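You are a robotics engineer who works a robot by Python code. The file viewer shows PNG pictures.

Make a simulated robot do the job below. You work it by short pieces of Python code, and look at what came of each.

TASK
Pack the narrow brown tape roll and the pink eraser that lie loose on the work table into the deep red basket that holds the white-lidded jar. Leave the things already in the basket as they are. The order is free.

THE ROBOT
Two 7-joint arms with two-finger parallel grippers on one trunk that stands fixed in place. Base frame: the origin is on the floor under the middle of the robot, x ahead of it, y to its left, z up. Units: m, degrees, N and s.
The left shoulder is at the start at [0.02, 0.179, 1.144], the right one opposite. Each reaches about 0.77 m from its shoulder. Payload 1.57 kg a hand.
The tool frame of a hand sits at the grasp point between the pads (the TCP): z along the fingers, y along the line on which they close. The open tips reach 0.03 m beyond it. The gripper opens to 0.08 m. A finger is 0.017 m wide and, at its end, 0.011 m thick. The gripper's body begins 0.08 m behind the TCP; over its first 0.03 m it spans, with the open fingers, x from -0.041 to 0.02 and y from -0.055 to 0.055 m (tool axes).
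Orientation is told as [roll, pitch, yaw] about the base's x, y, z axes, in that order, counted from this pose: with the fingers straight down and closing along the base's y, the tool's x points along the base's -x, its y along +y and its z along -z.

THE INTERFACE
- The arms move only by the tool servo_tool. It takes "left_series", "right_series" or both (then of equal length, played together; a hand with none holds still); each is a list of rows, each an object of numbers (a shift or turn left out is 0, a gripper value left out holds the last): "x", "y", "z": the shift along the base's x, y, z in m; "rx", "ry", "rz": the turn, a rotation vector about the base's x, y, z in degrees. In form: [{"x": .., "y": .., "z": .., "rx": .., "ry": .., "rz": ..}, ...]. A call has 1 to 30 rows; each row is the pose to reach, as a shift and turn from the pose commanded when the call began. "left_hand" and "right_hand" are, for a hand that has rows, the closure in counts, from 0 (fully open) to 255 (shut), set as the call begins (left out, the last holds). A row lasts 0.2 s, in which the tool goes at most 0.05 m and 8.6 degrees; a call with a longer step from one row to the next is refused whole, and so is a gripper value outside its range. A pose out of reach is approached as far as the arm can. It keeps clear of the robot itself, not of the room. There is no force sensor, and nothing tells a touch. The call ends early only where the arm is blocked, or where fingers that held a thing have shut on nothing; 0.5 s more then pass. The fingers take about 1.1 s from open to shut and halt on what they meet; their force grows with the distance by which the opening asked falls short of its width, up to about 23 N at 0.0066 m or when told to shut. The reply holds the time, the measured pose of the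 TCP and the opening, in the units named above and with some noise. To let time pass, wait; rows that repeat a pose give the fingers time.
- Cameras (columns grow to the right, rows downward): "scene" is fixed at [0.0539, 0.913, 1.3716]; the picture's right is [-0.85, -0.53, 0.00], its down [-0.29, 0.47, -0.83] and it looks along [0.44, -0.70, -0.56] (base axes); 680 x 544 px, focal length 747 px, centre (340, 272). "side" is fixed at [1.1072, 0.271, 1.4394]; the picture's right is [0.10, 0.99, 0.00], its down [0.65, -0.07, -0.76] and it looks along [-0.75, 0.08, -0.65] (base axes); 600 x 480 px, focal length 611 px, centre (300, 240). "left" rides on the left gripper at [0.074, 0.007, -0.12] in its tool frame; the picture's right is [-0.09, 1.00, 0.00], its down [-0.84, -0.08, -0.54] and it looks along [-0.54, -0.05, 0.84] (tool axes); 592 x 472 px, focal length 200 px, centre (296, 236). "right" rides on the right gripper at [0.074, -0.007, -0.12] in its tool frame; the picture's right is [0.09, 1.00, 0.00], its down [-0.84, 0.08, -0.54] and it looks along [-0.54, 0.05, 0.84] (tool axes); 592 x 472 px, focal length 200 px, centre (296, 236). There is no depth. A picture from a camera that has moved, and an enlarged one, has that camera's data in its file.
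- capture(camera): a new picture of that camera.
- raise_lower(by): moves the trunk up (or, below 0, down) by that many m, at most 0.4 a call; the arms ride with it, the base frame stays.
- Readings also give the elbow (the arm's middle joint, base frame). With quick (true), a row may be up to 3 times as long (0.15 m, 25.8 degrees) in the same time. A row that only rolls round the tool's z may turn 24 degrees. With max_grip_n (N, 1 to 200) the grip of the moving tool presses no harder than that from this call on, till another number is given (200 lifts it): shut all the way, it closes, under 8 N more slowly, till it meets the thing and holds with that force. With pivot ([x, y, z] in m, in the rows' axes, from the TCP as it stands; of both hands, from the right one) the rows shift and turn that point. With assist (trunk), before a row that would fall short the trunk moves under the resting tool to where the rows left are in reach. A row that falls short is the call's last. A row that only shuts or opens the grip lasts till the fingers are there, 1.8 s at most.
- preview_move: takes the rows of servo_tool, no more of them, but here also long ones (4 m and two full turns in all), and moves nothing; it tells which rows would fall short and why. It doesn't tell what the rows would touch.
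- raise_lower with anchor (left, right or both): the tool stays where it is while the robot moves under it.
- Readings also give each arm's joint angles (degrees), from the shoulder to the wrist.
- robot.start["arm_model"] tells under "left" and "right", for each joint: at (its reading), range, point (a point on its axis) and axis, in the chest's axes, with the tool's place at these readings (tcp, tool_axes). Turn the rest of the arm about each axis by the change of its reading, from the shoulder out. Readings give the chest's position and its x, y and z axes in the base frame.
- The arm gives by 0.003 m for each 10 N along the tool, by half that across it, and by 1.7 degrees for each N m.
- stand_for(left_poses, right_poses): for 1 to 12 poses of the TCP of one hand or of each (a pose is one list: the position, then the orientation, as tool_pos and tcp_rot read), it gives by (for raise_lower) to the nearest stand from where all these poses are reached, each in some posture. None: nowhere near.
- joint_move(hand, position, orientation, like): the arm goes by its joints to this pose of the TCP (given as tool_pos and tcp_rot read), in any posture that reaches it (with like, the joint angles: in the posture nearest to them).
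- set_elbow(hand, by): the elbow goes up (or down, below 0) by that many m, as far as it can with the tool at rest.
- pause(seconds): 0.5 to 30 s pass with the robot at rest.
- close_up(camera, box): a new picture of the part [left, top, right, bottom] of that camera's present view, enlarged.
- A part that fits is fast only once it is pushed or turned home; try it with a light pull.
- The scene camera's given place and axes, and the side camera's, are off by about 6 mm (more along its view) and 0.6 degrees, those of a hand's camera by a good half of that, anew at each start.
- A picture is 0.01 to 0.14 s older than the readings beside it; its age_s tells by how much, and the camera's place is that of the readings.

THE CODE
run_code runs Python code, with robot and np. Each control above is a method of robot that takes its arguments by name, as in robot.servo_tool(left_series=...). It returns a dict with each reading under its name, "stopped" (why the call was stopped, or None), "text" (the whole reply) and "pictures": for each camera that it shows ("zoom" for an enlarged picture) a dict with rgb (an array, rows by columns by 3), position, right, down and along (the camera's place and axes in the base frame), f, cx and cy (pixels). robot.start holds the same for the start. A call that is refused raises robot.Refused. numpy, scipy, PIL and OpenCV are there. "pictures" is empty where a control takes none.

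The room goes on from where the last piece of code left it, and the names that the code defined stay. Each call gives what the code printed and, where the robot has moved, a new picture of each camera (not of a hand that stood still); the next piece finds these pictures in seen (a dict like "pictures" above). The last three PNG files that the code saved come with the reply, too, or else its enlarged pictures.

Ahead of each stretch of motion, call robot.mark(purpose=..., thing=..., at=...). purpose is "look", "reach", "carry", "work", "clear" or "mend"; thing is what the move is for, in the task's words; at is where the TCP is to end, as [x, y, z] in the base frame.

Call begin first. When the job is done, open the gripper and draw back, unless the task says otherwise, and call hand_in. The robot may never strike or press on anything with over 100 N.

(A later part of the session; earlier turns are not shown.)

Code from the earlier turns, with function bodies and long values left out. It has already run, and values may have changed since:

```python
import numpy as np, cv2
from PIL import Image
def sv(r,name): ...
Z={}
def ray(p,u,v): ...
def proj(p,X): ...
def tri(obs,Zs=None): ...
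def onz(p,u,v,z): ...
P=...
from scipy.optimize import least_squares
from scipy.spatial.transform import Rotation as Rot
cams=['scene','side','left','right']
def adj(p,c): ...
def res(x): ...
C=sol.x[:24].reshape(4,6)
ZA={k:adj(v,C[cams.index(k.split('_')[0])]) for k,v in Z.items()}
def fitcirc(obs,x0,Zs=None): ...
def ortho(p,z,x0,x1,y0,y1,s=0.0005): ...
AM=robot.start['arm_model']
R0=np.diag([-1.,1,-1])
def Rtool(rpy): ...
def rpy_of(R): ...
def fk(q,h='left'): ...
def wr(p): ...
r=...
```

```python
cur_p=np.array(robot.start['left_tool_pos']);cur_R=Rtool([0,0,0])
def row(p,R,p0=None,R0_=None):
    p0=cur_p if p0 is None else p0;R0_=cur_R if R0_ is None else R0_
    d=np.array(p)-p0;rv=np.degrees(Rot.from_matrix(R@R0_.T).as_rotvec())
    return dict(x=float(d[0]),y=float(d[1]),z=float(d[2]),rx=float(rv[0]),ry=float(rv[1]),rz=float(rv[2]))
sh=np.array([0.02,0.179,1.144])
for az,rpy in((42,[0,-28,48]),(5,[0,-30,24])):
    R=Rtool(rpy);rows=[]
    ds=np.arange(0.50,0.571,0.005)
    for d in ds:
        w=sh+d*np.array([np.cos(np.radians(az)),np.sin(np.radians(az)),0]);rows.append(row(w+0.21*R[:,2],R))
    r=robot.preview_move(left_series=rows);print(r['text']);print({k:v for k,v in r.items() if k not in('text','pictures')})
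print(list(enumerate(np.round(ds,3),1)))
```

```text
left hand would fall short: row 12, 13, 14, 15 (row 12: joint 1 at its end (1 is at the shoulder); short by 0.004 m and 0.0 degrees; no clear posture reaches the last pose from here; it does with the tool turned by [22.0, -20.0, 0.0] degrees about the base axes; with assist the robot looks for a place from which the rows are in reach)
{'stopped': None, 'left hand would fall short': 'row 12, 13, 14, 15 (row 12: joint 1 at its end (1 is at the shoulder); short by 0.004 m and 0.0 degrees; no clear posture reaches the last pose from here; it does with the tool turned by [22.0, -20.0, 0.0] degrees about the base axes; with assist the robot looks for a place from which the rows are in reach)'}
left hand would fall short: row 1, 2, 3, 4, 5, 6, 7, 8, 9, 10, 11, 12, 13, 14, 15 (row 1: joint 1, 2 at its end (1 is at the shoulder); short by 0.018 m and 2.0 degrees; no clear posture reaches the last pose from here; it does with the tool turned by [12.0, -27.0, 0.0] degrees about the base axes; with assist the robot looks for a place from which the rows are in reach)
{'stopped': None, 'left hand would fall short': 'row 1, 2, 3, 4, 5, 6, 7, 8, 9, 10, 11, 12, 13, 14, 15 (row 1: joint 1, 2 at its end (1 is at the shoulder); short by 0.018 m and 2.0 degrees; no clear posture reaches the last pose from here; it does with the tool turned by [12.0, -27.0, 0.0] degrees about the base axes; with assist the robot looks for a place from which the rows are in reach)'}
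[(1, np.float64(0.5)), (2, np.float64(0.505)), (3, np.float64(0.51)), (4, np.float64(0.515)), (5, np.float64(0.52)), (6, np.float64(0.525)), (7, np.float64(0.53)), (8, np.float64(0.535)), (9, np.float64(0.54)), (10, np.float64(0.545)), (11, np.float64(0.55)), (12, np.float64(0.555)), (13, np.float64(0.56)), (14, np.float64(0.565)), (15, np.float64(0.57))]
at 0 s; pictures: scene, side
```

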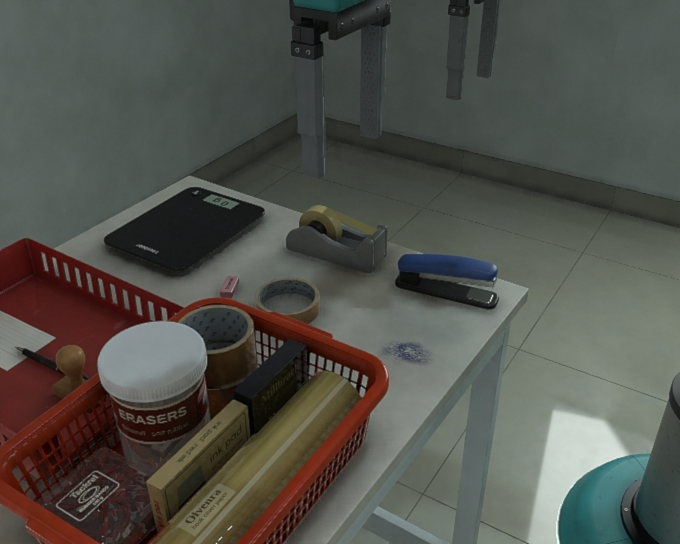

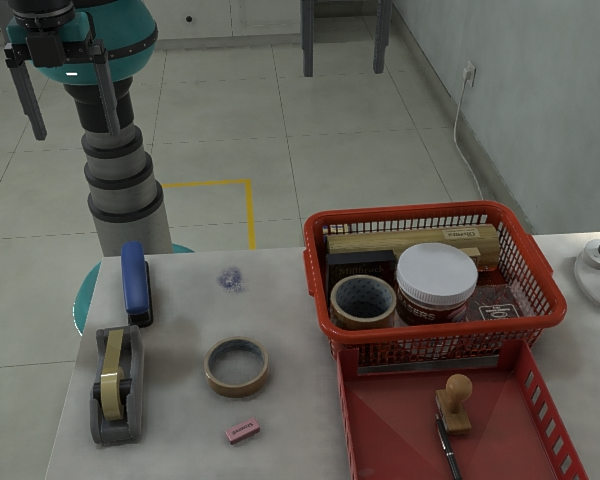

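```python
def boxpts(x,y,z,s=0.004):
    g=[np.linspace(a,b,max(2,int(np.ceil(abs(b-a)/s))+1)) for a,b in(x,y,z)]
    G=np.stack(np.meshgrid(*g,indexing='ij'),-1)
    m=np.zeros(G.shape[:3],bool);m[[0,-1]]=1;m[:,[0,-1]]=1;m[:,:,[0,-1]]=1
    return G[m]
def hand_pts(w):
    F=[]
    for s in(1,-1):
        F+=[boxpts((-.0085,.0085),(s*w/2,s*(w/2+.012)),(0,.03)),boxpts((-.0085,.0085),(s*w/2,s*(w/2+.015)),(-.065,0)),boxpts((-.011,.011),(s*w/2,s*(w/2+.017)),(-.08,-.065))]
    B=[boxpts((-.041,.02),(-.055,.055),(-.11,-.08),.006),boxpts((-.045,.04),(-.058,.058),(-.21,-.11),.01),boxpts((.05,.095),(-.018,.032),(-.145,-.105),.01)]
    return np.vstack(F),np.vstack(B)
def sd_box(X,lo,hi):
    d=np.maximum(np.array(lo)-X,X-np.array(hi));return np.linalg.norm(np.maximum(d,0),axis=1)+np.minimum(d.max(1),0)
def sd_2(a,b): return np.hypot(np.maximum(a,0),np.maximum(b,0))+np.minimum(np.maximum(a,b),0)
OFF=np.zeros(3)
def sdf(X):
    X=X-OFF
    o={}
    o['jar']=sd_2(np.hypot(X[:,0]-.5226,X[:,1]-.5154)-.0545,X[:,2]-.875)
    o['ink']=sd_box(X,(.430,.485,.7),(.4485,.612,.823))
    o['paper']=sd_2(np.hypot(X[:,0]-.385,X[:,2]-.778)-.041,np.abs(X[:,1]-.522)-.14)
    f=np.clip((X[:,2]-.737)/.093,0,1);hx=.107+.0145*f;hy=.138+.018*f;r=.022
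    d=sd_2(np.abs(X[:,0]-.456)-hx+r,np.abs(X[:,1]-.524)-hy+r)-r
    o['wall']=sd_2(np.abs(d-.008)-.008,X[:,2]-.832)
    return o
def clear(X): return {k:round(float(v.min())*1000,1) for k,v in sdf(X).items()}
def reach(p,R):
    w=np.array(p)-.21*R[:,2];return float(np.hypot(w[0]-.02,w[1]-.179))
a=np.linspace(0,2*np.pi,72)
ringp=np.vstack([np.c_[.045*np.cos(a),.045*np.sin(a),np.full(72,z)] for z in(0,.012,.025)])
for c in[(.503,.618),(.505,.620),(.51,.620),(.50,.618)]:
    print(c,[clear(ringp+[*c,z]) for z in(.771,.85)])
F,B=hand_pts(0.016)
for lean in(25,28,31):
  for yaw in(35,42,50,58,66):
    R=Rtool([0,-lean,yaw]);g=np.array([.504,.618,.771+.016])+.042*R[:,1]
    p=g-R[:,2]*(0.03-0.009/np.cos(np.radians(lean)))
    print(lean,yaw,p,round(reach(p,R),3),clear(F@R.T+p),clear(B@R.T+p))
print('eraser')
F,B=hand_pts(0.048)
out=[]
for cx in np.arange(.47,.531,.01):
 for cy in np.arange(.61,.651,.005):
  for yaw in range(20,100,10):
   for lean in(24,28,32):
    for roll in(-15,-10,-5,0,5,10):
     R=Rtool([roll,-lean,yaw]);p=np.array([cx,cy,.779+.02*abs(np.sin(np.radians(roll)))])-R[:,2]*.028
     if reach(p,R)>.549: continue
     c=clear(np.vstack([F,B])@R.T+p);out.append((min(c.values()),round(cx,3),round(cy,3),roll,lean,yaw,round(reach(p,R),3),c))
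out.sort(key=lambda t:-t[0])
for o in out[:15]:print(o)
print([o for o in out if o[3]==0][:5])
```

```text
(0.503, 0.618) [{'jar': 5.0, 'ink': 9.9, 'paper': 32.2, 'wall': 5.6}, {'jar': 5.0, 'ink': 28.8, 'paper': 61.6, 'wall': 24.8}]
(0.505, 0.62) [{'jar': 6.6, 'ink': 12.1, 'paper': 34.2, 'wall': 3.6}, {'jar': 6.6, 'ink': 29.6, 'paper': 63.0, 'wall': 23.4}]
(0.51, 0.62) [{'jar': 5.9, 'ink': 17.0, 'paper': 39.2, 'wall': 3.6}, {'jar': 5.9, 'ink': 31.9, 'paper': 66.7, 'wall': 23.4}]
(0.5, 0.618) [{'jar': 5.6, 'ink': 6.9, 'paper': 29.2, 'wall': 5.6}, {'jar': 5.6, 'ink': 27.9, 'paper': 59.4, 'wall': 24.8}]
25 35 [0.473  0.6475 0.8052] 0.565 {'jar': 57.2, 'ink': 20.6, 'paper': 31.4, 'wall': -5.0} {'jar': 27.3, 'ink': 46.2, 'paper': 41.7, 'wall': 31.2}
25 42 [0.4696 0.6435 0.8052] 0.558 {'jar': 51.2, 'ink': 17.4, 'paper': 26.7, 'wall': -1.4} {'jar': 21.2, 'ink': 46.2, 'paper': 41.2, 'wall': 32.8}
25 50 [0.4664 0.6385 0.8052] 0.552 {'jar': 43.8, 'ink': 13.6, 'paper': 22.4, 'wall': 3.7} {'jar': 12.8, 'ink': 46.2, 'paper': 41.3, 'wall': 36.7}
25 58 [0.4639 0.6331 0.8052] 0.549 {'jar': 36.1, 'ink': 9.6, 'paper': 19.1, 'wall': 9.7} {'jar': 4.4, 'ink': 42.2, 'paper': 41.2, 'wall': 43.5}
25 66 [0.4622 0.6273 0.8052] 0.548 {'jar': 28.5, 'ink': 2.7, 'paper': 17.0, 'wall': 16.5} {'jar': -2.0, 'ink': 37.5, 'paper': 41.3, 'wall': 53.4}
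28 35 [0.4723 0.6471 0.8045] 0.554 {'jar': 57.2, 'ink': 17.8, 'paper': 30.3, 'wall': -5.1} {'jar': 27.2, 'ink': 42.7, 'paper': 34.5, 'wall': 23.1}
28 42 [0.469  0.643  0.8045] 0.547 {'jar': 51.2, 'ink': 14.7, 'paper': 25.9, 'wall': -1.6} {'jar': 21.2, 'ink': 42.7, 'paper': 33.7, 'wall': 25.0}
28 50 [0.4658 0.6379 0.8045] 0.542 {'jar': 43.2, 'ink': 11.2, 'paper': 21.6, 'wall': 3.4} {'jar': 12.7, 'ink': 42.7, 'paper': 33.6, 'wall': 29.6}
28 58 [0.4635 0.6324 0.8045] 0.538 {'jar': 35.0, 'ink': 7.6, 'paper': 18.4, 'wall': 9.4} {'jar': 3.3, 'ink': 36.8, 'paper': 33.6, 'wall': 37.4}
28 66 [0.4618 0.6266 0.8045] 0.538 {'jar': 26.8, 'ink': 1.1, 'paper': 16.4, 'wall': 16.3} {'jar': -4.0, 'ink': 30.2, 'paper': 33.6, 'wall': 48.5}
31 35 [0.4717 0.6466 0.8037] 0.544 {'jar': 57.2, 'ink': 15.0, 'paper': 29.0, 'wall': -5.3} {'jar': 27.2, 'ink': 39.0, 'paper': 27.2, 'wall': 15.0}
31 42 [0.4684 0.6425 0.8037] 0.537 {'jar': 51.2, 'ink': 11.8, 'paper': 24.9, 'wall': -1.8} {'jar': 21.2, 'ink': 39.0, 'paper': 26.0, 'wall': 17.4}
31 50 [0.4654 0.6373 0.8037] 0.531 {'jar': 42.9, 'ink': 8.9, 'paper': 20.9, 'wall': 3.2} {'jar': 12.7, 'ink': 39.0, 'paper': 25.8, 'wall': 23.1}
31 58 [0.4631 0.6317 0.8037] 0.528 {'jar': 34.2, 'ink': 5.1, 'paper': 17.7, 'wall': 9.2} {'jar': 2.7, 'ink': 32.0, 'paper': 25.9, 'wall': 32.3}
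31 66 [0.4615 0.6259 0.8037] 0.528 {'jar': 25.4, 'ink': -0.7, 'paper': 15.7, 'wall': 16.0} {'jar': -6.5, 'ink': 22.9, 'paper': 25.8, 'wall': 44.6}
eraser
(15.5, np.float64(0.48), np.float64(0.62), -10, 24, 40, 0.547, {'jar': 20.6, 'ink': 15.5, 'paper': 17.1, 'wall': 16.0})
(15.0, np.float64(0.49), np.float64(0.62), -15, 28, 40, 0.544, {'jar': 18.3, 'ink': 17.4, 'paper': 22.9, 'wall': 15.0})
(14.4, np.float64(0.48), np.float64(0.615), -15, 24, 40, 0.548, {'jar': 16.9, 'ink': 14.4, 'paper': 16.1, 'wall': 20.6})
(13.8, np.float64(0.49), np.float64(0.62), -5, 28, 30, 0.543, {'jar': 13.8, 'ink': 16.5, 'paper': 28.8, 'wall': 14.5})
(13.7, np.float64(0.48), np.float64(0.62), -15, 28, 40, 0.538, {'jar': 21.5, 'ink': 13.7, 'paper': 14.4, 'wall': 13.7})
(13.5, np.float64(0.48), np.float64(0.615), -5, 24, 30, 0.547, {'jar': 16.7, 'ink': 13.5, 'paper': 21.8, 'wall': 19.4})
(13.5, np.float64(0.5), np.float64(0.62), -15, 32, 40, 0.537, {'jar': 13.7, 'ink': 15.3, 'paper': 26.8, 'wall': 13.5})
(13.3, np.float64(0.49), np.float64(0.615), -10, 28, 30, 0.547, {'jar': 13.3, 'ink': 16.2, 'paper': 27.9, 'wall': 17.2})
(13.3, np.float64(0.5), np.float64(0.62), -5, 32, 20, 0.548, {'jar': 15.1, 'ink': 20.3, 'paper': 29.8, 'wall': 13.3})
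(13.2, np.float64(0.48), np.float64(0.62), -10, 28, 40, 0.532, {'jar': 20.3, 'ink': 13.2, 'paper': 15.5, 'wall': 16.0})
(13.2, np.float64(0.49), np.float64(0.62), -10, 28, 40, 0.539, {'jar': 15.2, 'ink': 13.2, 'paper': 24.3, 'wall': 16.0})
(13.2, np.float64(0.49), np.float64(0.625), -15, 28, 50, 0.536, {'jar': 17.1, 'ink': 13.9, 'paper': 20.1, 'wall': 13.2})
(12.9, np.float64(0.48), np.float64(0.625), -15, 24, 50, 0.544, {'jar': 25.6, 'ink': 16.4, 'paper': 12.9, 'wall': 13.3})
(12.9, np.float64(0.48), np.float64(0.625), -10, 24, 50, 0.543, {'jar': 14.7, 'ink': 12.9, 'paper': 14.2, 'wall': 13.9})
(12.7, np.float64(0.5), np.float64(0.62), -10, 32, 30, 0.544, {'jar': 14.2, 'ink': 19.5, 'paper': 29.3, 'wall': 12.7})
[(11.7, np.float64(0.48), np.float64(0.615), 0, 24, 20, 0.546, {'jar': 13.0, 'ink': 11.7, 'paper': 26.7, 'wall': 18.7}), (10.9, np.float64(0.49), np.float64(0.62), 0, 28, 20, 0.544, {'jar': 10.9, 'ink': 16.7, 'paper': 33.4, 'wall': 13.8}), (10.6, np.float64(0.48), np.float64(0.61), 0, 24, 20, 0.543, {'jar': 10.9, 'ink': 10.6, 'paper': 26.7, 'wall': 23.7}), (10.2, np.float64(0.48), np.float64(0.625), 0, 28, 30, 0.533, {'jar': 11.7, 'ink': 13.6, 'paper': 20.4, 'wall': 10.2}), (10.0, np.float64(0.48), np.float64(0.625), 0, 24, 30, 0.547, {'jar': 11.2, 'ink': 17.2, 'paper': 22.3, 'wall': 10.0})]
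at 0 s; pictures: none, as the robot has not moved
```

```python
rng=np.array(AM['left']['range'])
def ik(p,R,q0,cz,w=1e-4):
    def r(q):
        t,Rq,_=fk(q);return np.r_[t+[0,0,cz]-p,0.3*Rot.from_matrix(Rq@R.T).as_rotvec(),w*np.radians(q-q0)]
    s=least_squares(r,np.clip(q0,rng[:,0]+1,rng[:,1]-1),bounds=(rng[:,0],rng[:,1]));return s.x,np.linalg.norm(s.fun[:6])
def tip2tcp(t,R): return np.array(t)-0.03*R[:,2]
Re=Rtool([0,-32,24]);Rep=Rtool([-4,-33,22]);Rt=Rtool([0,-28,10]);Rtp=Rtool([0,-28,52])
poses=[(tip2tcp([.645,.233,.79],Re),Re),(tip2tcp([.66,.24,.74],Re),Re),(tip2tcp([.509,.615,.778],Rep),Rep),(tip2tcp([.553,.277,.745],Rt),Rt),(tip2tcp([.473,.647,.782],Rtp),Rtp)]
for q0 in([100,15,-100,50,100,-60,0],[85,20,-70,50,70,-60,0],[100,15,-100,50,-80,60,170]):
    q=np.array(q0,float);print()
    for p,R in poses:
        q,e=ik(p,R,q,1.02);print(np.round(q),round(e,4),fk(q)[2][3]+[0,0,1.02],round(reach(p,R),3))
qa=np.array(AM['left']['at']);qb,_=ik(*poses[0],np.array([100,15,-100,50,100,-60,0.]),1.02)
for s in np.linspace(0,1,11):
    t,R,pts=fk(qa+(qb-qa)*s);print(t+[0,0,1.144],np.round(rpy_of(R)),pts[3]+[0,0,1.144])
# finger tips against the fixed cameras
for k in('side_h','side_g','scene_g'):
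    im=np.clip(255*(Z[k]['rgb']/255.)**.7,0,255).astype(np.uint8).copy()
    for h in('left','right'):
        p=np.array(robot.start[h+'_tool_pos']);R=Rtool(robot.start[h+'_tcp_rot'])
        for sx in(-1,1):
            for sy in(-1,1):
                for yy in(.04,.051):
                    u,v=proj(ZA[k],p+R@[sx*.0085,sy*yy,.03]);cv2.circle(im,(int(u),int(v)),2,(255,0,0),-1)
    Image.fromarray(im).save('chk_'+k+'.png')
```

```text
[  95.   29. -105.   62.   71.  -64.   65.] 0.0 [0.2877 0.2965 1.0338] 0.509
[  88.   25. -106.   51.   71.  -58.   61.] 0.0 [0.2955 0.2764 1.0035] 0.524
[ 83.  68. -88.  42. 100. -52.  -8.] 0.0 [0.1537 0.439  1.0035] 0.541
[ 82.  54. -91.  91.  63. -65.  54.] 0.0 [0.2135 0.397  0.9931] 0.429
[ 84.  66. -86.  44.  74. -64.  34.] 0.0 [0.1643 0.4334 1.0067] 0.539

[ 79.  29. -74.  62.  50. -77.  57.] 0.0 [0.2847 0.296  0.9767] 0.509
[ 75.  25. -75.  51.  49. -68.  54.] 0.0 [0.2888 0.2765 0.9575] 0.524
[ 66.  66. -55.  42.  82. -59.  -8.] 0.0 [0.1543 0.4358 0.9786] 0.541
[ 62.  51. -62.  91.  53. -76.  46.] 0.0 [0.2067 0.3887 0.9371] 0.429
[ 69.  64. -55.  44.  58. -70.  31.] 0.0 [0.1662 0.4297 0.9816] 0.539

[  87.   12. -147.    2.  -22.   57.  172.] 0.1281 [0.3066 0.2252 0.9828] 0.509
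[  81.   12. -147.    2.  -20.   49.  172.] 0.1155 [0.301  0.2251 0.9527] 0.524
[  85.   49. -147.    2.   -9.   60.  146.] 0.0155 [0.2217 0.3872 0.9789] 0.541
[ 105.   38. -147.   58.  -34.   35.  172.] 0.109 [0.2575 0.3453 1.0607] 0.429
[  87.   50. -147.    2.  -24.   60.  172.] 0.06 [0.2163 0.3933 0.9848] 0.539
[0.3664 0.4008 1.1184] [0. 0. 0.] [0.0995 0.4197 1.2905]
[0.3455 0.4693 1.0879] [-4. -3. 16.] [0.0643 0.4455 1.2568]
[0.3301 0.5106 1.0354] [-9. -3. 30.] [0.0446 0.4626 1.2126]
[0.33   0.5213 0.9711] [-13.  -1.  39.] [0.0431 0.4702 1.1646]
[0.3487 0.5033 0.9082] [-15.   3.  44.] [0.0599 0.4681 1.1199]
[0.3836 0.463  0.8581] [-16.   5.  45.] [0.0923 0.4566 1.0853]
[0.429  0.4096 0.828 ] [-15.   5.  44.] [0.1354 0.4365 1.0659]
[0.4792 0.3529 0.8208] [-14.   1.  40.] [0.1827 0.409  1.0644]
[0.5307 0.301  0.8365] [-10.  -7.  36.] [0.2277 0.3754 1.081 ]
[0.5818 0.2586 0.8754] [ -6. -18.  31.] [0.2642 0.3374 1.1135]
[0.6305 0.2265 0.9394] [  0. -32.  24.] [0.2877 0.2965 1.1578]
at 0 s; pictures: chk_side_h.png, chk_side_g.png, chk_scene_g.png
```

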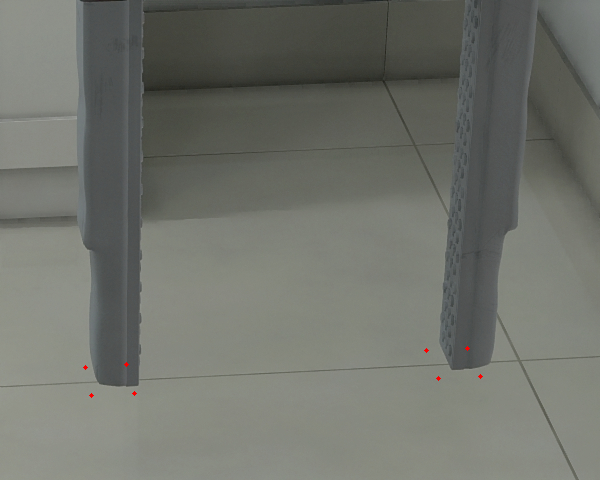

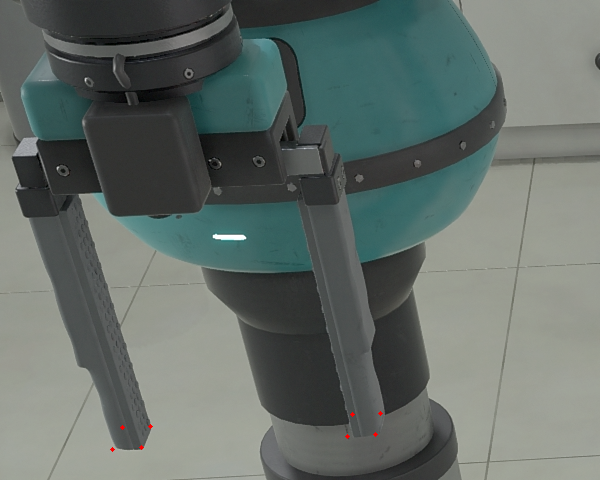

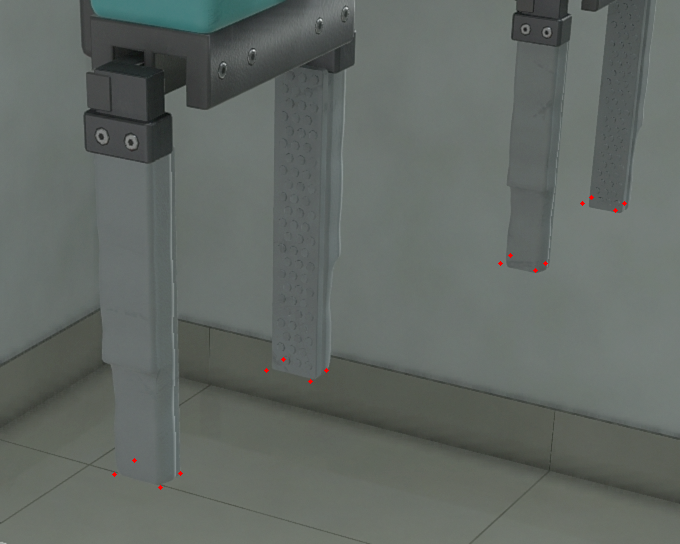

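```python
for zt in(1.0,1.03,1.06):
  for q3 in(-135,-110,-85,-60,-40):
    p=np.array([0.60,0.215,zt])
    qb,e=ik(p,Re,np.array([55-q3*.4,25,q3,60,70,-65,60.]),1.144)
    path=[fk(qa+(qb-qa)*s) for s in np.linspace(0,1,21)]
    T=np.array([t for t,_,_ in path])+[0,0,1.144]
    u=(T[-1]-T[0]);u/=np.linalg.norm(u);dev=np.linalg.norm((T-T[0])-np.outer((T-T[0])@u,u),axis=1).max()
    print(zt,np.round(qb),round(e,4),T[T[:,2].argmin()],round(dev,3),path[-1][2][3])
```

```text
1.0 [ 110.   31. -118.   75.   81.  -65.   71.] 0.0 [0.4614 0.3293 0.8701] 0.213 [0.2707 0.3088 0.0773]
1.0 [ 104.   33. -107.   75.   74.  -71.   70.] 0.0 [0.4551 0.3565 0.8761] 0.213 [0.2725 0.3166 0.0548]
1.0 [ 94.  35. -91.  75.  64. -79.  66.] 0.0 [0.4456 0.39   0.8835] 0.214 [0.2751 0.3213 0.0194]
1.0 [ 85.  34. -74.  75.  54. -86.  62.] 0.0 [0.4381 0.4142 0.8879] 0.217 [ 0.2774  0.3175 -0.015 ]
1.0 [ 78.  31. -63.  75.  46. -91.  58.] 0.0 [0.46   0.4008 0.8889] 0.22 [ 0.279   0.3094 -0.0397]
1.03 [ 113.   31. -117.   73.   83.  -68.   68.] 0.0 [0.4434 0.3574 0.8864] 0.208 [0.2673 0.3075 0.0895]
1.03 [ 107.   33. -106.   73.   76.  -74.   67.] 0.0 [0.4362 0.3826 0.8928] 0.207 [0.2703 0.3148 0.0677]
1.03 [ 97.  34. -90.  73.  66. -82.  64.] 0.0 [0.4502 0.3869 0.8993] 0.207 [0.275  0.3188 0.0333]
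1.03 [ 88.  33. -74.  73.  56. -89.  60.] 0.0 [0.4428 0.4108 0.9031] 0.21 [0.2794 0.3146 0.0001]
1.03 [ 82.  31. -62.  73.  48. -94.  56.] 0.0 [0.439  0.4244 0.904 ] 0.212 [ 0.2824  0.3065 -0.0236]
1.06 [ 118.   29. -120.   72.   89.  -68.   66.] 0.0 [0.4506 0.344  0.8979] 0.204 [0.2624 0.3005 0.1103]
1.06 [ 109.   32. -105.   72.   78.  -76.   65.] 0.0 [0.4405 0.3809 0.9065] 0.201 [0.2685 0.3112 0.0801]
1.06 [100.  33. -89.  72.  68. -84.  62.] 0.0 [0.4305 0.4112 0.9137] 0.201 [0.2751 0.3146 0.0473]
1.06 [ 92.  32. -73.  72.  57. -91.  58.] 0.0 [0.448  0.4079 0.9172] 0.202 [0.2812 0.3102 0.0157]
1.06 [ 86.  30. -62.  72.  49. -96.  55.] 0.0 [0.4443 0.4215 0.9179] 0.205 [ 0.2854  0.3022 -0.0066]
at 0 s; pictures: none, as the robot has not moved
```

```python
robot.mark(purpose='reach',thing='pink eraser',at=[0.645,0.233,0.766])
try:
    r=robot.joint_move(hand='left',position=[0.605,0.216,1.01],orientation=[0,-32,24],like=[100,33,-100,73,70,-74,68]);print(r['text'])
except robot.Refused as e: print('refused',e)
```

```text
time_s: 4.7
left_tool_pos: [0.6044, 0.2158, 1.0106]
left_tcp_rot: [-0.1, -32.0, 24.0]
left_grip_width: 0.0799
left_joint angles: [98.5, 33.6, -95.7, 72.6, 68.1, -76.8, 65.7]
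left_elbow: [0.2753, 0.3165, 1.1767]
right_tool_pos: [0.3964, 0.056, 1.0671]
right_tcp_rot: [0.0, -0.1, 0.1]
right_grip_width: 0.0799
right_joint angles: [96.3, 5.9, -72.0, 80.7, -86.6, 109.3, -103.6]
right_elbow: [0.3103, -0.185, 1.1839]
trunk travel left (down, up): [-0.197, 0.373]
chest position: [0.0002, -0.0008, 1.1449]
chest axes: [[1.0, 0.0, 0.0], [0.0, 1.0, 0.0], [0.0, 0.0, 1.0]]
at 5 s; pictures: scene, left, side
```

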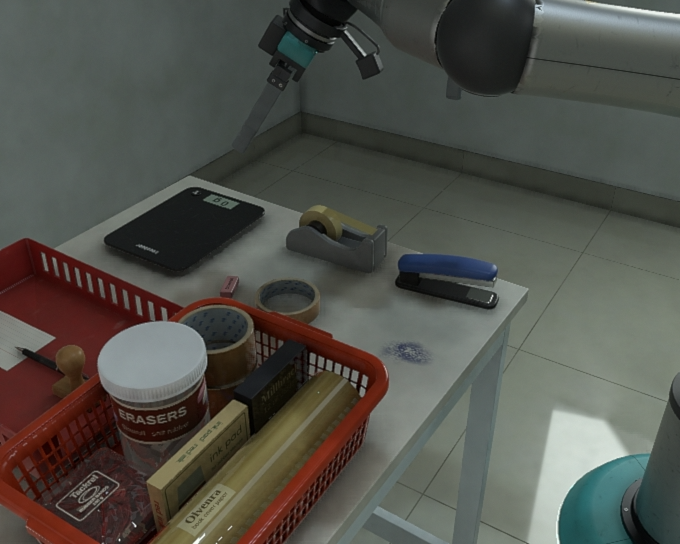

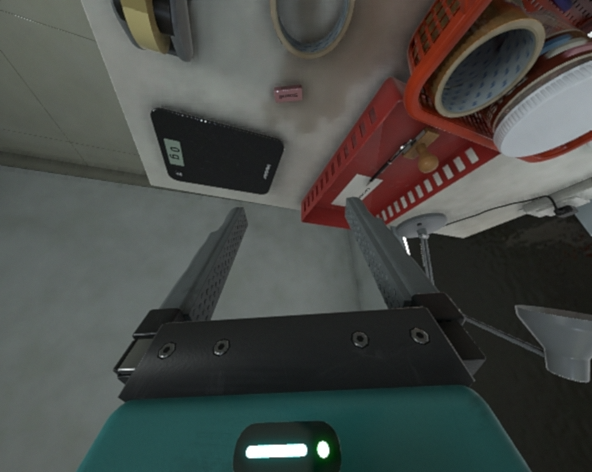

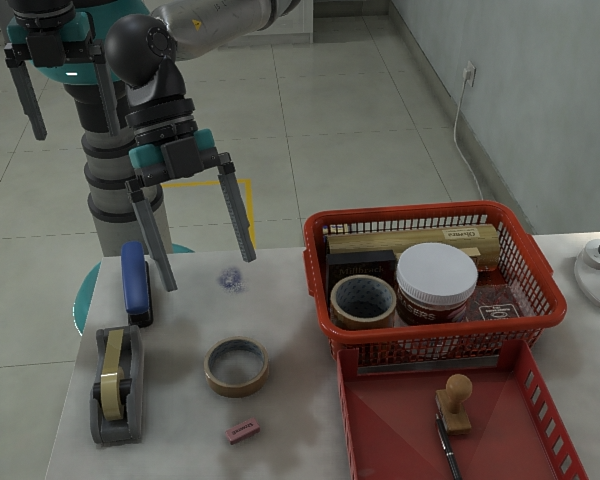

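```python
ST={'left':robot.start,'L1':r}
Z['left_1']=seen['left']
Z['left_1e']=sv(robot.close_up(camera='left',box=[240,50,340,130]),'left_1e.png')
Z['side_1f']=sv(robot.close_up(camera='side',box=[150,205,275,305]),'side_1f.png')
Z['scene_1f']=sv(robot.close_up(camera='scene',box=[210,0,410,160]),'scene_1f.png')
print(ray(Z['left_1'],555,345),ray(Z['left_1'],516,307))
for n in('eA','eB','eC','eD'):print(n,proj(Z['left_1e'],tri(P[n],ZA)[0]))
```

```text
left_1e.png {'position': array([0.4872, 0.1717, 1.0728]), 'right': array([-0.3313,  0.9424,  0.0477]), 'down': array([0.4159, 0.1005, 0.9039]), 'along': array([ 0.8469,  0.3193, -0.4252]), 'f': 1183.0, 'cx': 331.4, 'cy': 1097.4, 'age_s': 0.02, 'rgb': (472, 592, 3)}
side_1f.png {'position': array([1.1072, 0.271 , 1.4394]), 'right': array([0.105 , 0.9945, 0.    ]), 'down': array([ 0.6481, -0.0684, -0.7585]), 'along': array([-0.7543,  0.0796, -0.6517]), 'f': 2931.5, 'cx': 720.0, 'cy': 168.0, 'age_s': 0.07, 'rgb': (480, 600, 3)}
scene_1f.png {'position': array([0.0539, 0.913 , 1.3716]), 'right': array([-0.8486, -0.5291,  0.    ]), 'down': array([-0.2946,  0.4725, -0.8306]), 'along': array([ 0.4395, -0.7048, -0.5568]), 'f': 2540.9, 'cx': 442.0, 'cy': 924.8, 'age_s': 0.086, 'rgb': (544, 680, 3)}
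(array([0.4872, 0.1717, 1.0728]), array([0.3746, 0.9242, 0.0742])) (array([0.4872, 0.1717, 1.0728]), array([ 0.4132,  0.91  , -0.0346]))
eA [216.2937 235.1476]
eB [376.3225 218.5967]
eC [378.6499 286.4209]
eD [224.7281 304.1229]
at 5 s; pictures: left_1e.png, side_1f.png, scene_1f.png
```

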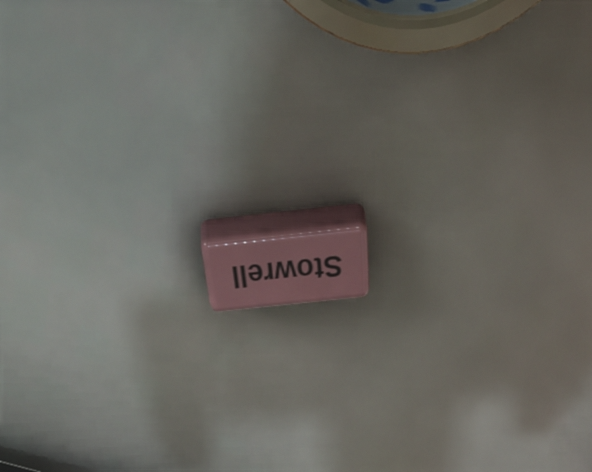

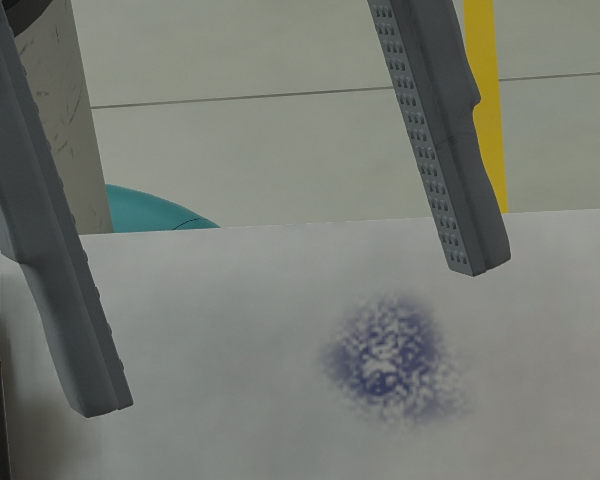

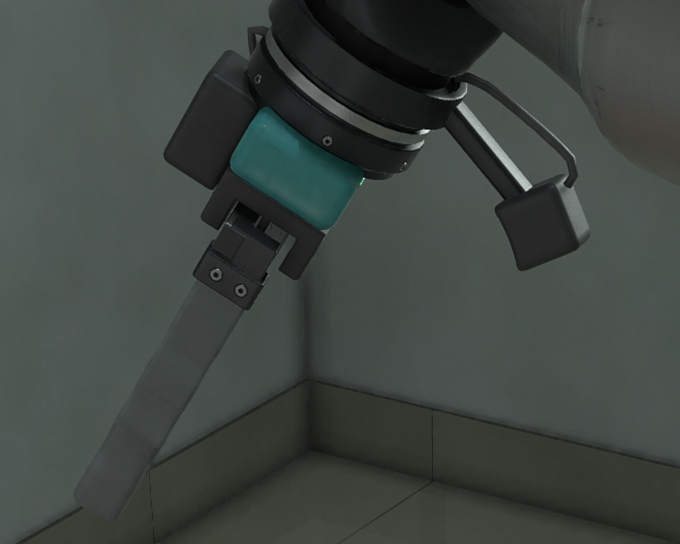

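```python
r=robot.raise_lower(by=-0.125);print(r['text']);ST['L2']=r
Z['left_2']=robot.capture(camera='left')['pictures']['left']
u,v=proj(Z['left_2'],[.66,.24,.746]);print(u,v)
Z['left_2e']=sv(robot.close_up(camera='left',box=[int(u-60),int(v-48),int(u+60),int(v+48)]),'left_2e.png')
Z['left_2f']=sv(robot.close_up(camera='left',box=[215,150,375,278]),'left_2f.png')
Z['side_2f']=sv(robot.close_up(camera='side',box=[160,290,285,390]),'side_2f.png')
```

```text
time_s: 6.8
left_tool_pos: [0.6054, 0.2145, 0.8863]
left_tcp_rot: [-0.1, -32.0, 24.0]
left_grip_width: 0.0799
left_joint angles: [98.4, 33.6, -95.6, 72.6, 68.0, -76.8, 65.7]
left_elbow: [0.2763, 0.3169, 1.0557]
right_tool_pos: [0.3964, 0.0567, 0.9419]
right_tcp_rot: [0.0, -0.1, 0.1]
right_grip_width: 0.0799
right_joint angles: [95.9, 5.8, -71.6, 80.8, -87.0, 109.6, -103.6]
right_elbow: [0.3076, -0.1813, 1.0593]
trunk travel left (down, up): [-0.072, 0.498]
chest position: [-0.0006, -0.0005, 1.0208]
chest axes: [[1.0, 0.0, 0.0], [0.0, 1.0, 0.0], [0.0, 0.0, 1.0]]
295.1707827705038 154.2960524468165
left_2e.png {'position': array([0.4878, 0.1706, 0.9472]), 'right': array([-0.3316,  0.9422,  0.0464]), 'down': array([0.4153, 0.1017, 0.904 ]), 'along': array([ 0.8471,  0.3191, -0.425 ]), 'f': 985.9, 'cx': 300.9, 'cy': 639.2, 'age_s': 0.042, 'rgb': (472, 592, 3)}
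left_2f.png {'position': array([0.4878, 0.1706, 0.9472]), 'right': array([-0.3316,  0.9422,  0.0464]), 'down': array([0.4153, 0.1017, 0.904 ]), 'along': array([ 0.8471,  0.3191, -0.425 ]), 'f': 739.4, 'cx': 299.7, 'cy': 317.1, 'age_s': 0.042, 'rgb': (472, 592, 3)}
side_2f.png {'position': array([1.1072, 0.271 , 1.4394]), 'right': array([0.105 , 0.9945, 0.    ]), 'down': array([ 0.6481, -0.0684, -0.7585]), 'along': array([-0.7543,  0.0796, -0.6517]), 'f': 2931.5, 'cx': 672.0, 'cy': -240.0, 'age_s': 0.092, 'rgb': (480, 600, 3)}
at 7 s; pictures: scene, right, left, side, left_2e.png, left_2f.png, side_2f.png
```

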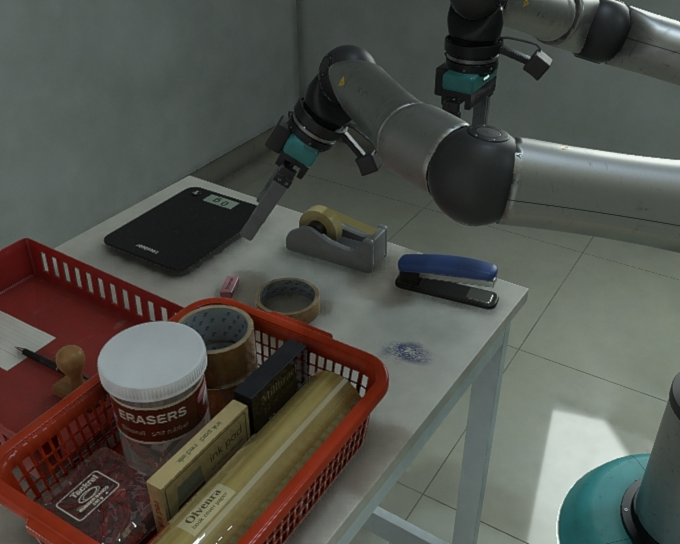

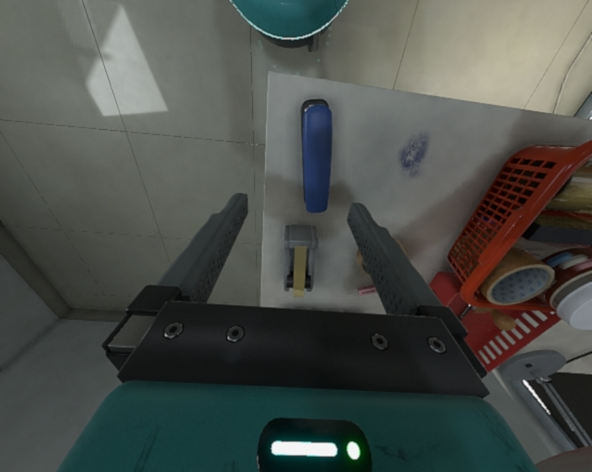

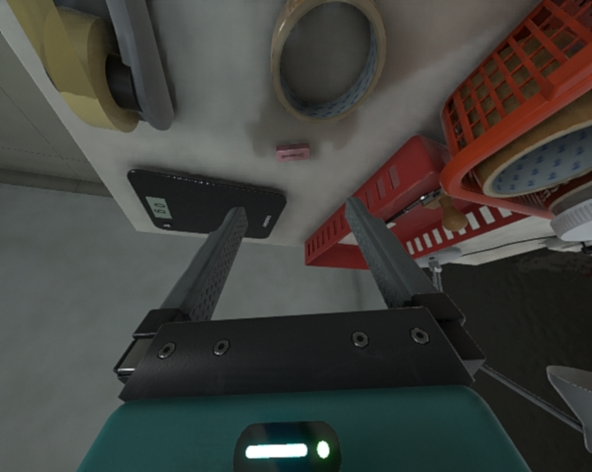

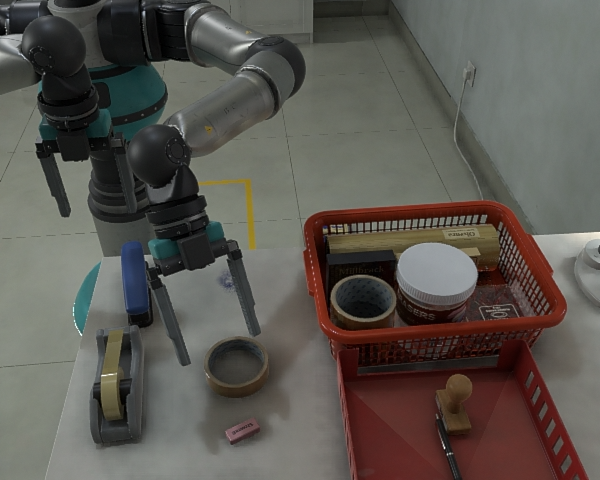

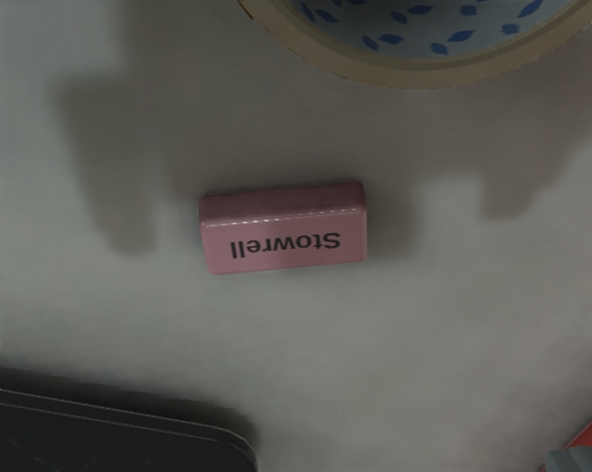

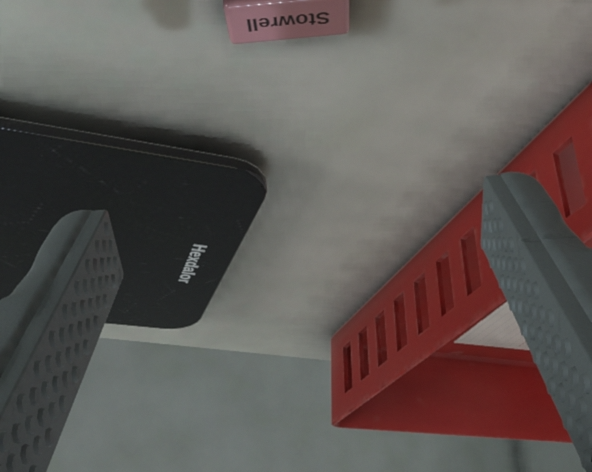

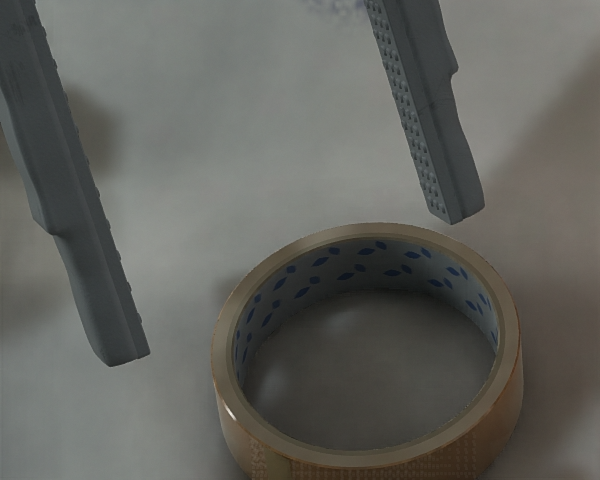

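```python
P['eA'].update(left_1e=(203,246),left_2e=(201,226));P['eB'].update(left_1e=(366,226),left_2e=(366,207))
P['eC'].update(left_1e=(368,295),left_2e=(366,260));P['eD'].update(left_1e=(212,311),left_2e=(210,275))
P['knob'].update(left_1=(428,163))
TIPS=[('left_2f','L2','left',1,-1,(105,209)),('left_2f','L2','left',-1,-1,(123,275)),('left_2f','L2','left',1,1,(484,177)),('left_2f','L2','left',-1,1,(481,245)),
('side_2f','L2','left',1,1,(430,212)),('side_2f','L2','left',-1,1,(450,224)),('side_2f','L2','left',-1,-1,(150,353)),
('side_1f','L1','left',1,1,(449,268)),('side_1f','L1','left',-1,1,(472,276)),('side_1f','L1','left',-1,-1,(133,404)),
('side_h','left','left',1,1,(441,345)),('side_h','left','left',-1,1,(451,370)),('side_h','left','left',-1,-1,(138,385)),
('scene_g','left','left',-1,-1,(272,369)),('scene_g','left','left',1,-1,(317,379)),
('side_g','left','right',-1,-1,(143,448)),('side_g','left','right',1,-1,(151,428)),('scene_g','left','right',-1,-1,(589,207)),('scene_g','left','right',1,-1,(621,212))]
def adj(p,c):
    q=dict(p);M=np.c_[p['right'],p['down'],p['along']];M2=M@Rot.from_rotvec(np.radians(c[3:])).as_matrix()
    q['position']=p['position']+M@c[:3];q['right'],q['down'],q['along']=M2.T;return q
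def BA():
    global C,ZA,XX,TP
    names=list(P);X0=np.array([tri(P[n])[0] for n in names])
    def res(x):
        C=x[:24].reshape(4,6);tp=x[24:27];X=x[27:].reshape(-1,3);r=[]
        ZZ={k:adj(v,C[cams.index(k.split('_')[0])]) for k,v in Z.items()}
        def add(k,Xi,uv,m=1):
            d=np.linalg.norm(Xi-Z[k]['position']);s=np.hypot(1.2,Z[k]['f']*0.0005/d)*m
            r.extend((proj(ZZ[k],Xi)-uv)/s)
        for n,Xi in zip(names,X):
            for k,uv in P[n].items(): add(k,Xi,uv,2 if n=='stain' else 1)
        for k,st,h,sx,sy,uv in TIPS:
            s=ST[st];add(k,np.array(s[h+'_tool_pos'])+Rtool(s[h+'_tcp_rot'])@[sx*(.0085+tp[0]),sy*(s[h+'_grip_width']/2+tp[1]),.03+tp[2]],uv,.6 if k.startswith(h) else 1)
        for i in range(4):
            m=1 if i<2 else .55
            r.extend(C[i,:3]/(np.array([.004,.004,.007])*m));r.extend(C[i,3:]/(0.4*m))
        r.extend(tp/[.001,.001,.0005])
        return np.array(r)
    sol=least_squares(res,np.r_[np.zeros(27),X0.ravel()],loss='soft_l1',x_scale='jac')
    C=sol.x[:24].reshape(4,6);TP=sol.x[24:27];print(C,TP,sol.cost,len(sol.fun))
    ZA={k:adj(v,C[cams.index(k.split('_')[0])]) for k,v in Z.items()}
    sd=np.sqrt(np.diag(np.linalg.inv(sol.jac.T@sol.jac)))[27:].reshape(-1,3)
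    XX=dict(zip(names,sol.x[27:].reshape(-1,3)))
    for n,s in zip(names,sd):print(n,XX[n],s)
BA()
ec=np.mean([XX[n] for n in('eA','eB','eC','eD')],0);d=XX['eB']-XX['eA']+XX['eC']-XX['eD'];print(ec,np.degrees(np.arctan2(d[1],d[0]))-90,np.linalg.norm(d)/2)
m=(XX['eA']+XX['eB'])/2-.0008*np.array([.91,.41,0]);m2=(XX['eC']+XX['eD'])/2+.0008*np.array([.91,.41,0])
for h in(.009,.010,.011,.012,.013):print(h,proj(ZA['left_2e'],m-[0,0,h]),proj(ZA['side_t'],m2-[0,0,h]))
print('lamp',tri({'left_1':(516,306),'left_2':(547,367)},ZA))
```

```text
[[ 0.003   0.0048  0.0117  0.155  -0.1003  0.0759]
 [ 0.0016 -0.0081  0.0006 -0.2184 -0.5078  0.1603]
 [-0.0004  0.0027  0.0002  0.2684  0.2535 -0.0491]
 [-0.0016  0.0021  0.0034 -0.2572 -0.4691 -0.0834]] [-0.0003  0.0011 -0.0003] 33.05651431680832 217
eA [0.6624 0.2159 0.749 ] [0.0007 0.0004 0.0009]
eB [0.6454 0.2535 0.7488] [0.0007 0.0005 0.001 ]
eC [0.6605 0.2599 0.7493] [0.0006 0.0005 0.0009]
eD [0.6775 0.2223 0.7489] [0.0006 0.0005 0.0009]
l1 [0.5425 0.6475 0.7721] [0.001  0.0009 0.0014]
l2 [0.5417 0.5957 0.7723] [0.0011 0.0009 0.0015]
l3 [0.5074 0.5963 0.7719] [0.0007 0.0008 0.0011]
l4 [0.5081 0.6471 0.7712] [0.0007 0.0009 0.0011]
ink1 [0.4504 0.6077 0.8234] [0.0006 0.0008 0.001 ]
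ink2 [0.4331 0.6076 0.8229] [0.0006 0.0008 0.001 ]
ink3 [0.4499 0.4821 0.8248] [0.0008 0.001  0.0013]
ink4 [0.4323 0.4814 0.8241] [0.0008 0.001  0.0013]
mb1 [0.4538 0.3747 0.8292] [0.001  0.0011 0.0014]
mb2 [0.4312 0.3756 0.8307] [0.0008 0.0008 0.0012]
mb3 [0.4538 0.4762 0.8297] [0.0008 0.0007 0.0012]
mb4 [0.4325 0.4762 0.8306] [0.0008 0.0008 0.0012]
tc [0.2963 0.0077 0.7378] [0.0016 0.0025 0.003 ]
knob [0.666  0.5122 0.8038] [0.0008 0.0008 0.0011]
pen [0.8078 0.494  0.7481] [0.0023 0.0011 0.0022]
card1 [0.7834 0.4494 0.742 ] [0.0022 0.0011 0.0022]
card2 [0.7832 0.5267 0.7421] [0.0021 0.001  0.0021]
stain [0.375  0.2267 0.7397] [0.0028 0.0027 0.0035]
[0.6615 0.2379 0.749 ] 24.29690736778568 0.04125671191513359
0.009 [281.0014 188.3556] [303.9777 417.2274]
0.01 [280.8477 185.5638] [304.1665 418.7896]
0.011 [280.6945 182.7816] [304.3549 420.3491]
0.012 [280.5419 180.0089] [304.5431 421.9061]
0.013 [280.3898 177.2457] [304.7309 423.4605]
lamp (array([0.7933, 0.854 , 1.0453]), [0.3, 0.3])
at 7 s; pictures: none, as the robot has not moved
```

```python
print('tape outer',*fitcirc({'side_t':[(270,42),(149,140),(388,132),(265,232),(212,222)],'scene_t':[(430,170),(261,275),(601,262),(440,367)],'left_t':[(340,175),(270,251)],'right_t':[(374,205),(157,230)],'left_2e':[(420,89)],'left_1e':[(410,53)]},[0.55,0.23,0.755,0.043]))
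print('lid',*fitcirc({'side_b':[(300,152),(222,208),(388,208),(305,264)],'scene_b':[(260,166),(166,235),(351,205),(265,279)],'left_b':[(203,380),(265,444)],'right_b':[(518,318),(395,401)]},[0.52,0.52,0.88,0.05]))
c=robot.capture(camera='left');print(c['text'])
for i in range(4):print(robot.capture(camera='left')['pictures']['left']['position']-Re@[.074,.007,-.12])
from scipy.interpolate import PchipInterpolator
cur_p=np.array([0.605,0.215,0.8855]);cur_R=Re
def plan(wps,v=0.04,w=7.0,a0=0.014,a1=0.007):
    """wps: list of (pos,rpy); smooth curve, eased at both ends"""
    K=np.array([np.r_[cur_p,rpy_of(cur_R)]]+[np.r_[p,o] for p,o in wps])
    met=lambda D:np.maximum(np.linalg.norm(D[:,:3],axis=1),np.linalg.norm(D[:,3:],axis=1)*v/w)
    s=np.r_[0,np.cumsum(met(np.diff(K,axis=0)))]
    Q=PchipInterpolator(s,K)(np.linspace(0,s[-1],800));ds=met(np.diff(Q,axis=0));s=np.r_[0,np.cumsum(ds)];sm=(s[1:]+s[:-1])/2
    vel=np.minimum(v,np.minimum(np.sqrt(2*a0*sm),np.sqrt(2*a1*(s[-1]-sm))));t=np.r_[0,np.cumsum(ds/vel)]
    n=int(np.ceil(t[-1]));tt=np.linspace(0,t[-1],n+1)[1:]
    return np.stack([np.interp(tt,t,Q[:,i]) for i in range(6)],1)
def rows_of(Q): return [row(q[:3],Rtool(q[3:])) for q in Q]
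def go(Q,**kw):
    global cur_p,cur_R
    r=robot.servo_tool(left_series=rows_of(Q),**kw);print(r['text'])
    cur_p=np.array(Q[-1][:3]);cur_R=Rtool(Q[-1][3:]);print('aim',cur_p,'err',np.array(r['left_tool_pos'])-cur_p,r['stopped']);return r
pe=tip2tcp([.665,.2395,.7443],Re);print(pe)
Q=plan([(pe+[-.006,-.003,.035],[0,-32,24]),(pe,[0,-32,24])]);print(Q);print(robot.preview_move(left_series=rows_of(Q))['text'])
```

```text
tape outer [0.5624 0.2329 0.7625 0.0445] [-0.5  0.   0.8  0.5 -0.6  0.6 -0.1  0.6  0.1  0.1  0.5 -0.6 -0.5 -0.4
 -0.6]
lid [0.5241 0.512  0.875  0.0538] [-0.4 -0.6  1.  -0.5 -0.2  0.5 -0.4 -0.7  1.9 -0.5 -0.  -0.3]
taken
[0.6061 0.2156 0.8846]
[0.6061 0.2156 0.8846]
[0.6061 0.2156 0.8846]
[0.6061 0.2156 0.8846]
[0.6505 0.233  0.7697]
[[  0.6087   0.2163   0.8805   0.     -32.      24.    ]
 [  0.6186   0.2199   0.8658   0.     -32.      24.    ]
 [  0.6318   0.2248   0.8411   0.     -32.      24.    ]
 [  0.6412   0.2286   0.8166   0.     -32.      24.    ]
 [  0.6463   0.2309   0.7967   0.     -32.      24.    ]
 [  0.649    0.2322   0.7821   0.     -32.      24.    ]
 [  0.6501   0.2328   0.773    0.     -32.      24.    ]
 [  0.6505   0.233    0.7697   0.     -32.      24.    ]]
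every row is in reach
at 7 s; pictures: scene, side
```

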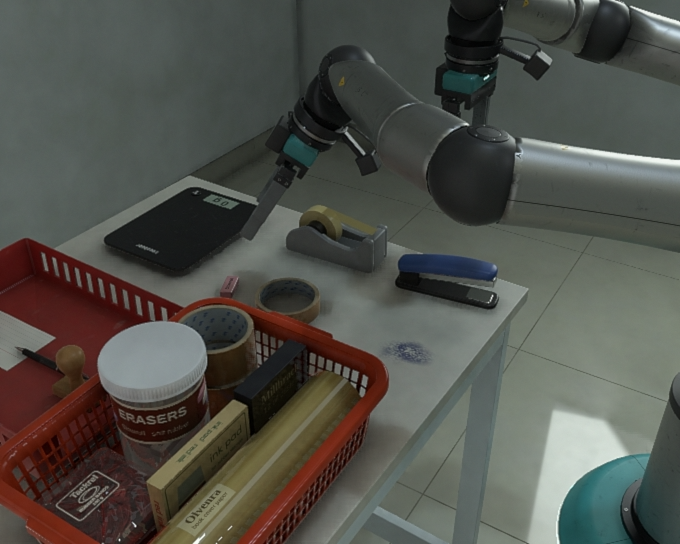

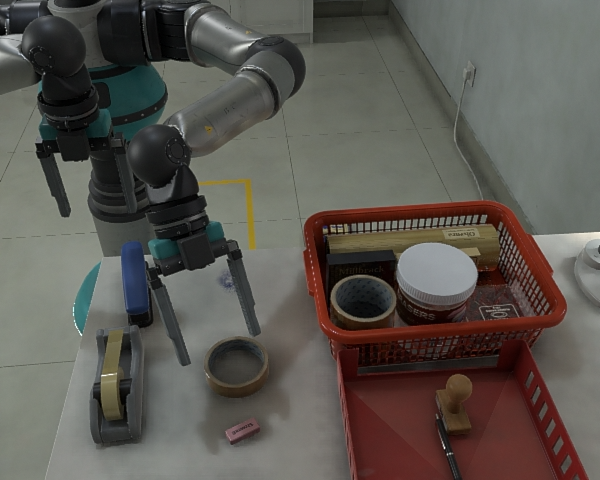

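```python
cur_p=np.array([0.6053,0.2156,0.8851])
robot.mark(purpose='reach',thing='pink eraser',at=[float(x) for x in pe])
Q=plan([(pe+[-.006,-.003,.035],[0,-32,24]),(pe,[0,-32,24])])
r=go(Q,left_hand=70);ST['L3']=r
Z['left_3f']=sv(robot.close_up(camera='left',box=[236,160,356,256]),'left_3f.png')
Z['side_3f']=sv(robot.close_up(camera='side',box=[185,375,300,467]),'side_3f.png')
Z['scene_3f']=sv(robot.close_up(camera='scene',box=[175,225,295,321]),'scene_3f.png')
```

```text
time_s: 8.6
left_tool_pos: [0.651, 0.2329, 0.77]
left_tcp_rot: [-0.1, -32.1, 23.9]
left_grip_width: 0.0577
left_joint angles: [84.2, 24.2, -95.1, 48.6, 64.1, -61.1, 57.4]
left_elbow: [0.2956, 0.2754, 0.9889]
right_tool_pos: [0.3962, 0.0564, 0.9415]
right_tcp_rot: [0.0, -0.1, 0.1]
right_grip_width: 0.0799
right_joint angles: [95.9, 5.8, -71.6, 80.8, -87.0, 109.6, -103.6]
right_elbow: [0.3076, -0.1813, 1.0593]
left joints allow a turn about the tool's z of: [230.0, -120.0]
trunk travel left (down, up): [-0.072, 0.498]
chest position: [-0.0008, -0.0006, 1.0207]
chest axes: [[1.0, 0.0, 0.0003], [0.0, 1.0, 0.0002], [-0.0003, -0.0002, 1.0]]
aim [0.6505 0.233  0.7697] err [ 0.0005 -0.0001  0.0003] None
left_3f.png {'position': array([0.5327, 0.1897, 0.8324]), 'right': array([-0.3303,  0.9427,  0.0469]), 'down': array([0.4156, 0.1006, 0.9039]), 'along': array([ 0.8474,  0.318 , -0.4251]), 'f': 985.9, 'cx': 296.0, 'cy': 373.7, 'age_s': 0.025, 'rgb': (472, 592, 3)}
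side_3f.png {'position': array([1.1072, 0.271 , 1.4394]), 'right': array([0.105 , 0.9945, 0.    ]), 'down': array([ 0.6481, -0.0684, -0.7585]), 'along': array([-0.7543,  0.0796, -0.6517]), 'f': 3186.5, 'cx': 600.0, 'cy': -704.3, 'age_s': 0.075, 'rgb': (480, 600, 3)}
scene_3f.png {'position': array([0.0539, 0.913 , 1.3716]), 'right': array([-0.8486, -0.5291,  0.    ]), 'down': array([-0.2946,  0.4725, -0.8306]), 'along': array([ 0.4395, -0.7048, -0.5568]), 'f': 4234.8, 'cx': 935.0, 'cy': 266.3, 'age_s': 0.091, 'rgb': (544, 680, 3)}
at 9 s; pictures: scene, left, side, left_3f.png, side_3f.png, scene_3f.png
```

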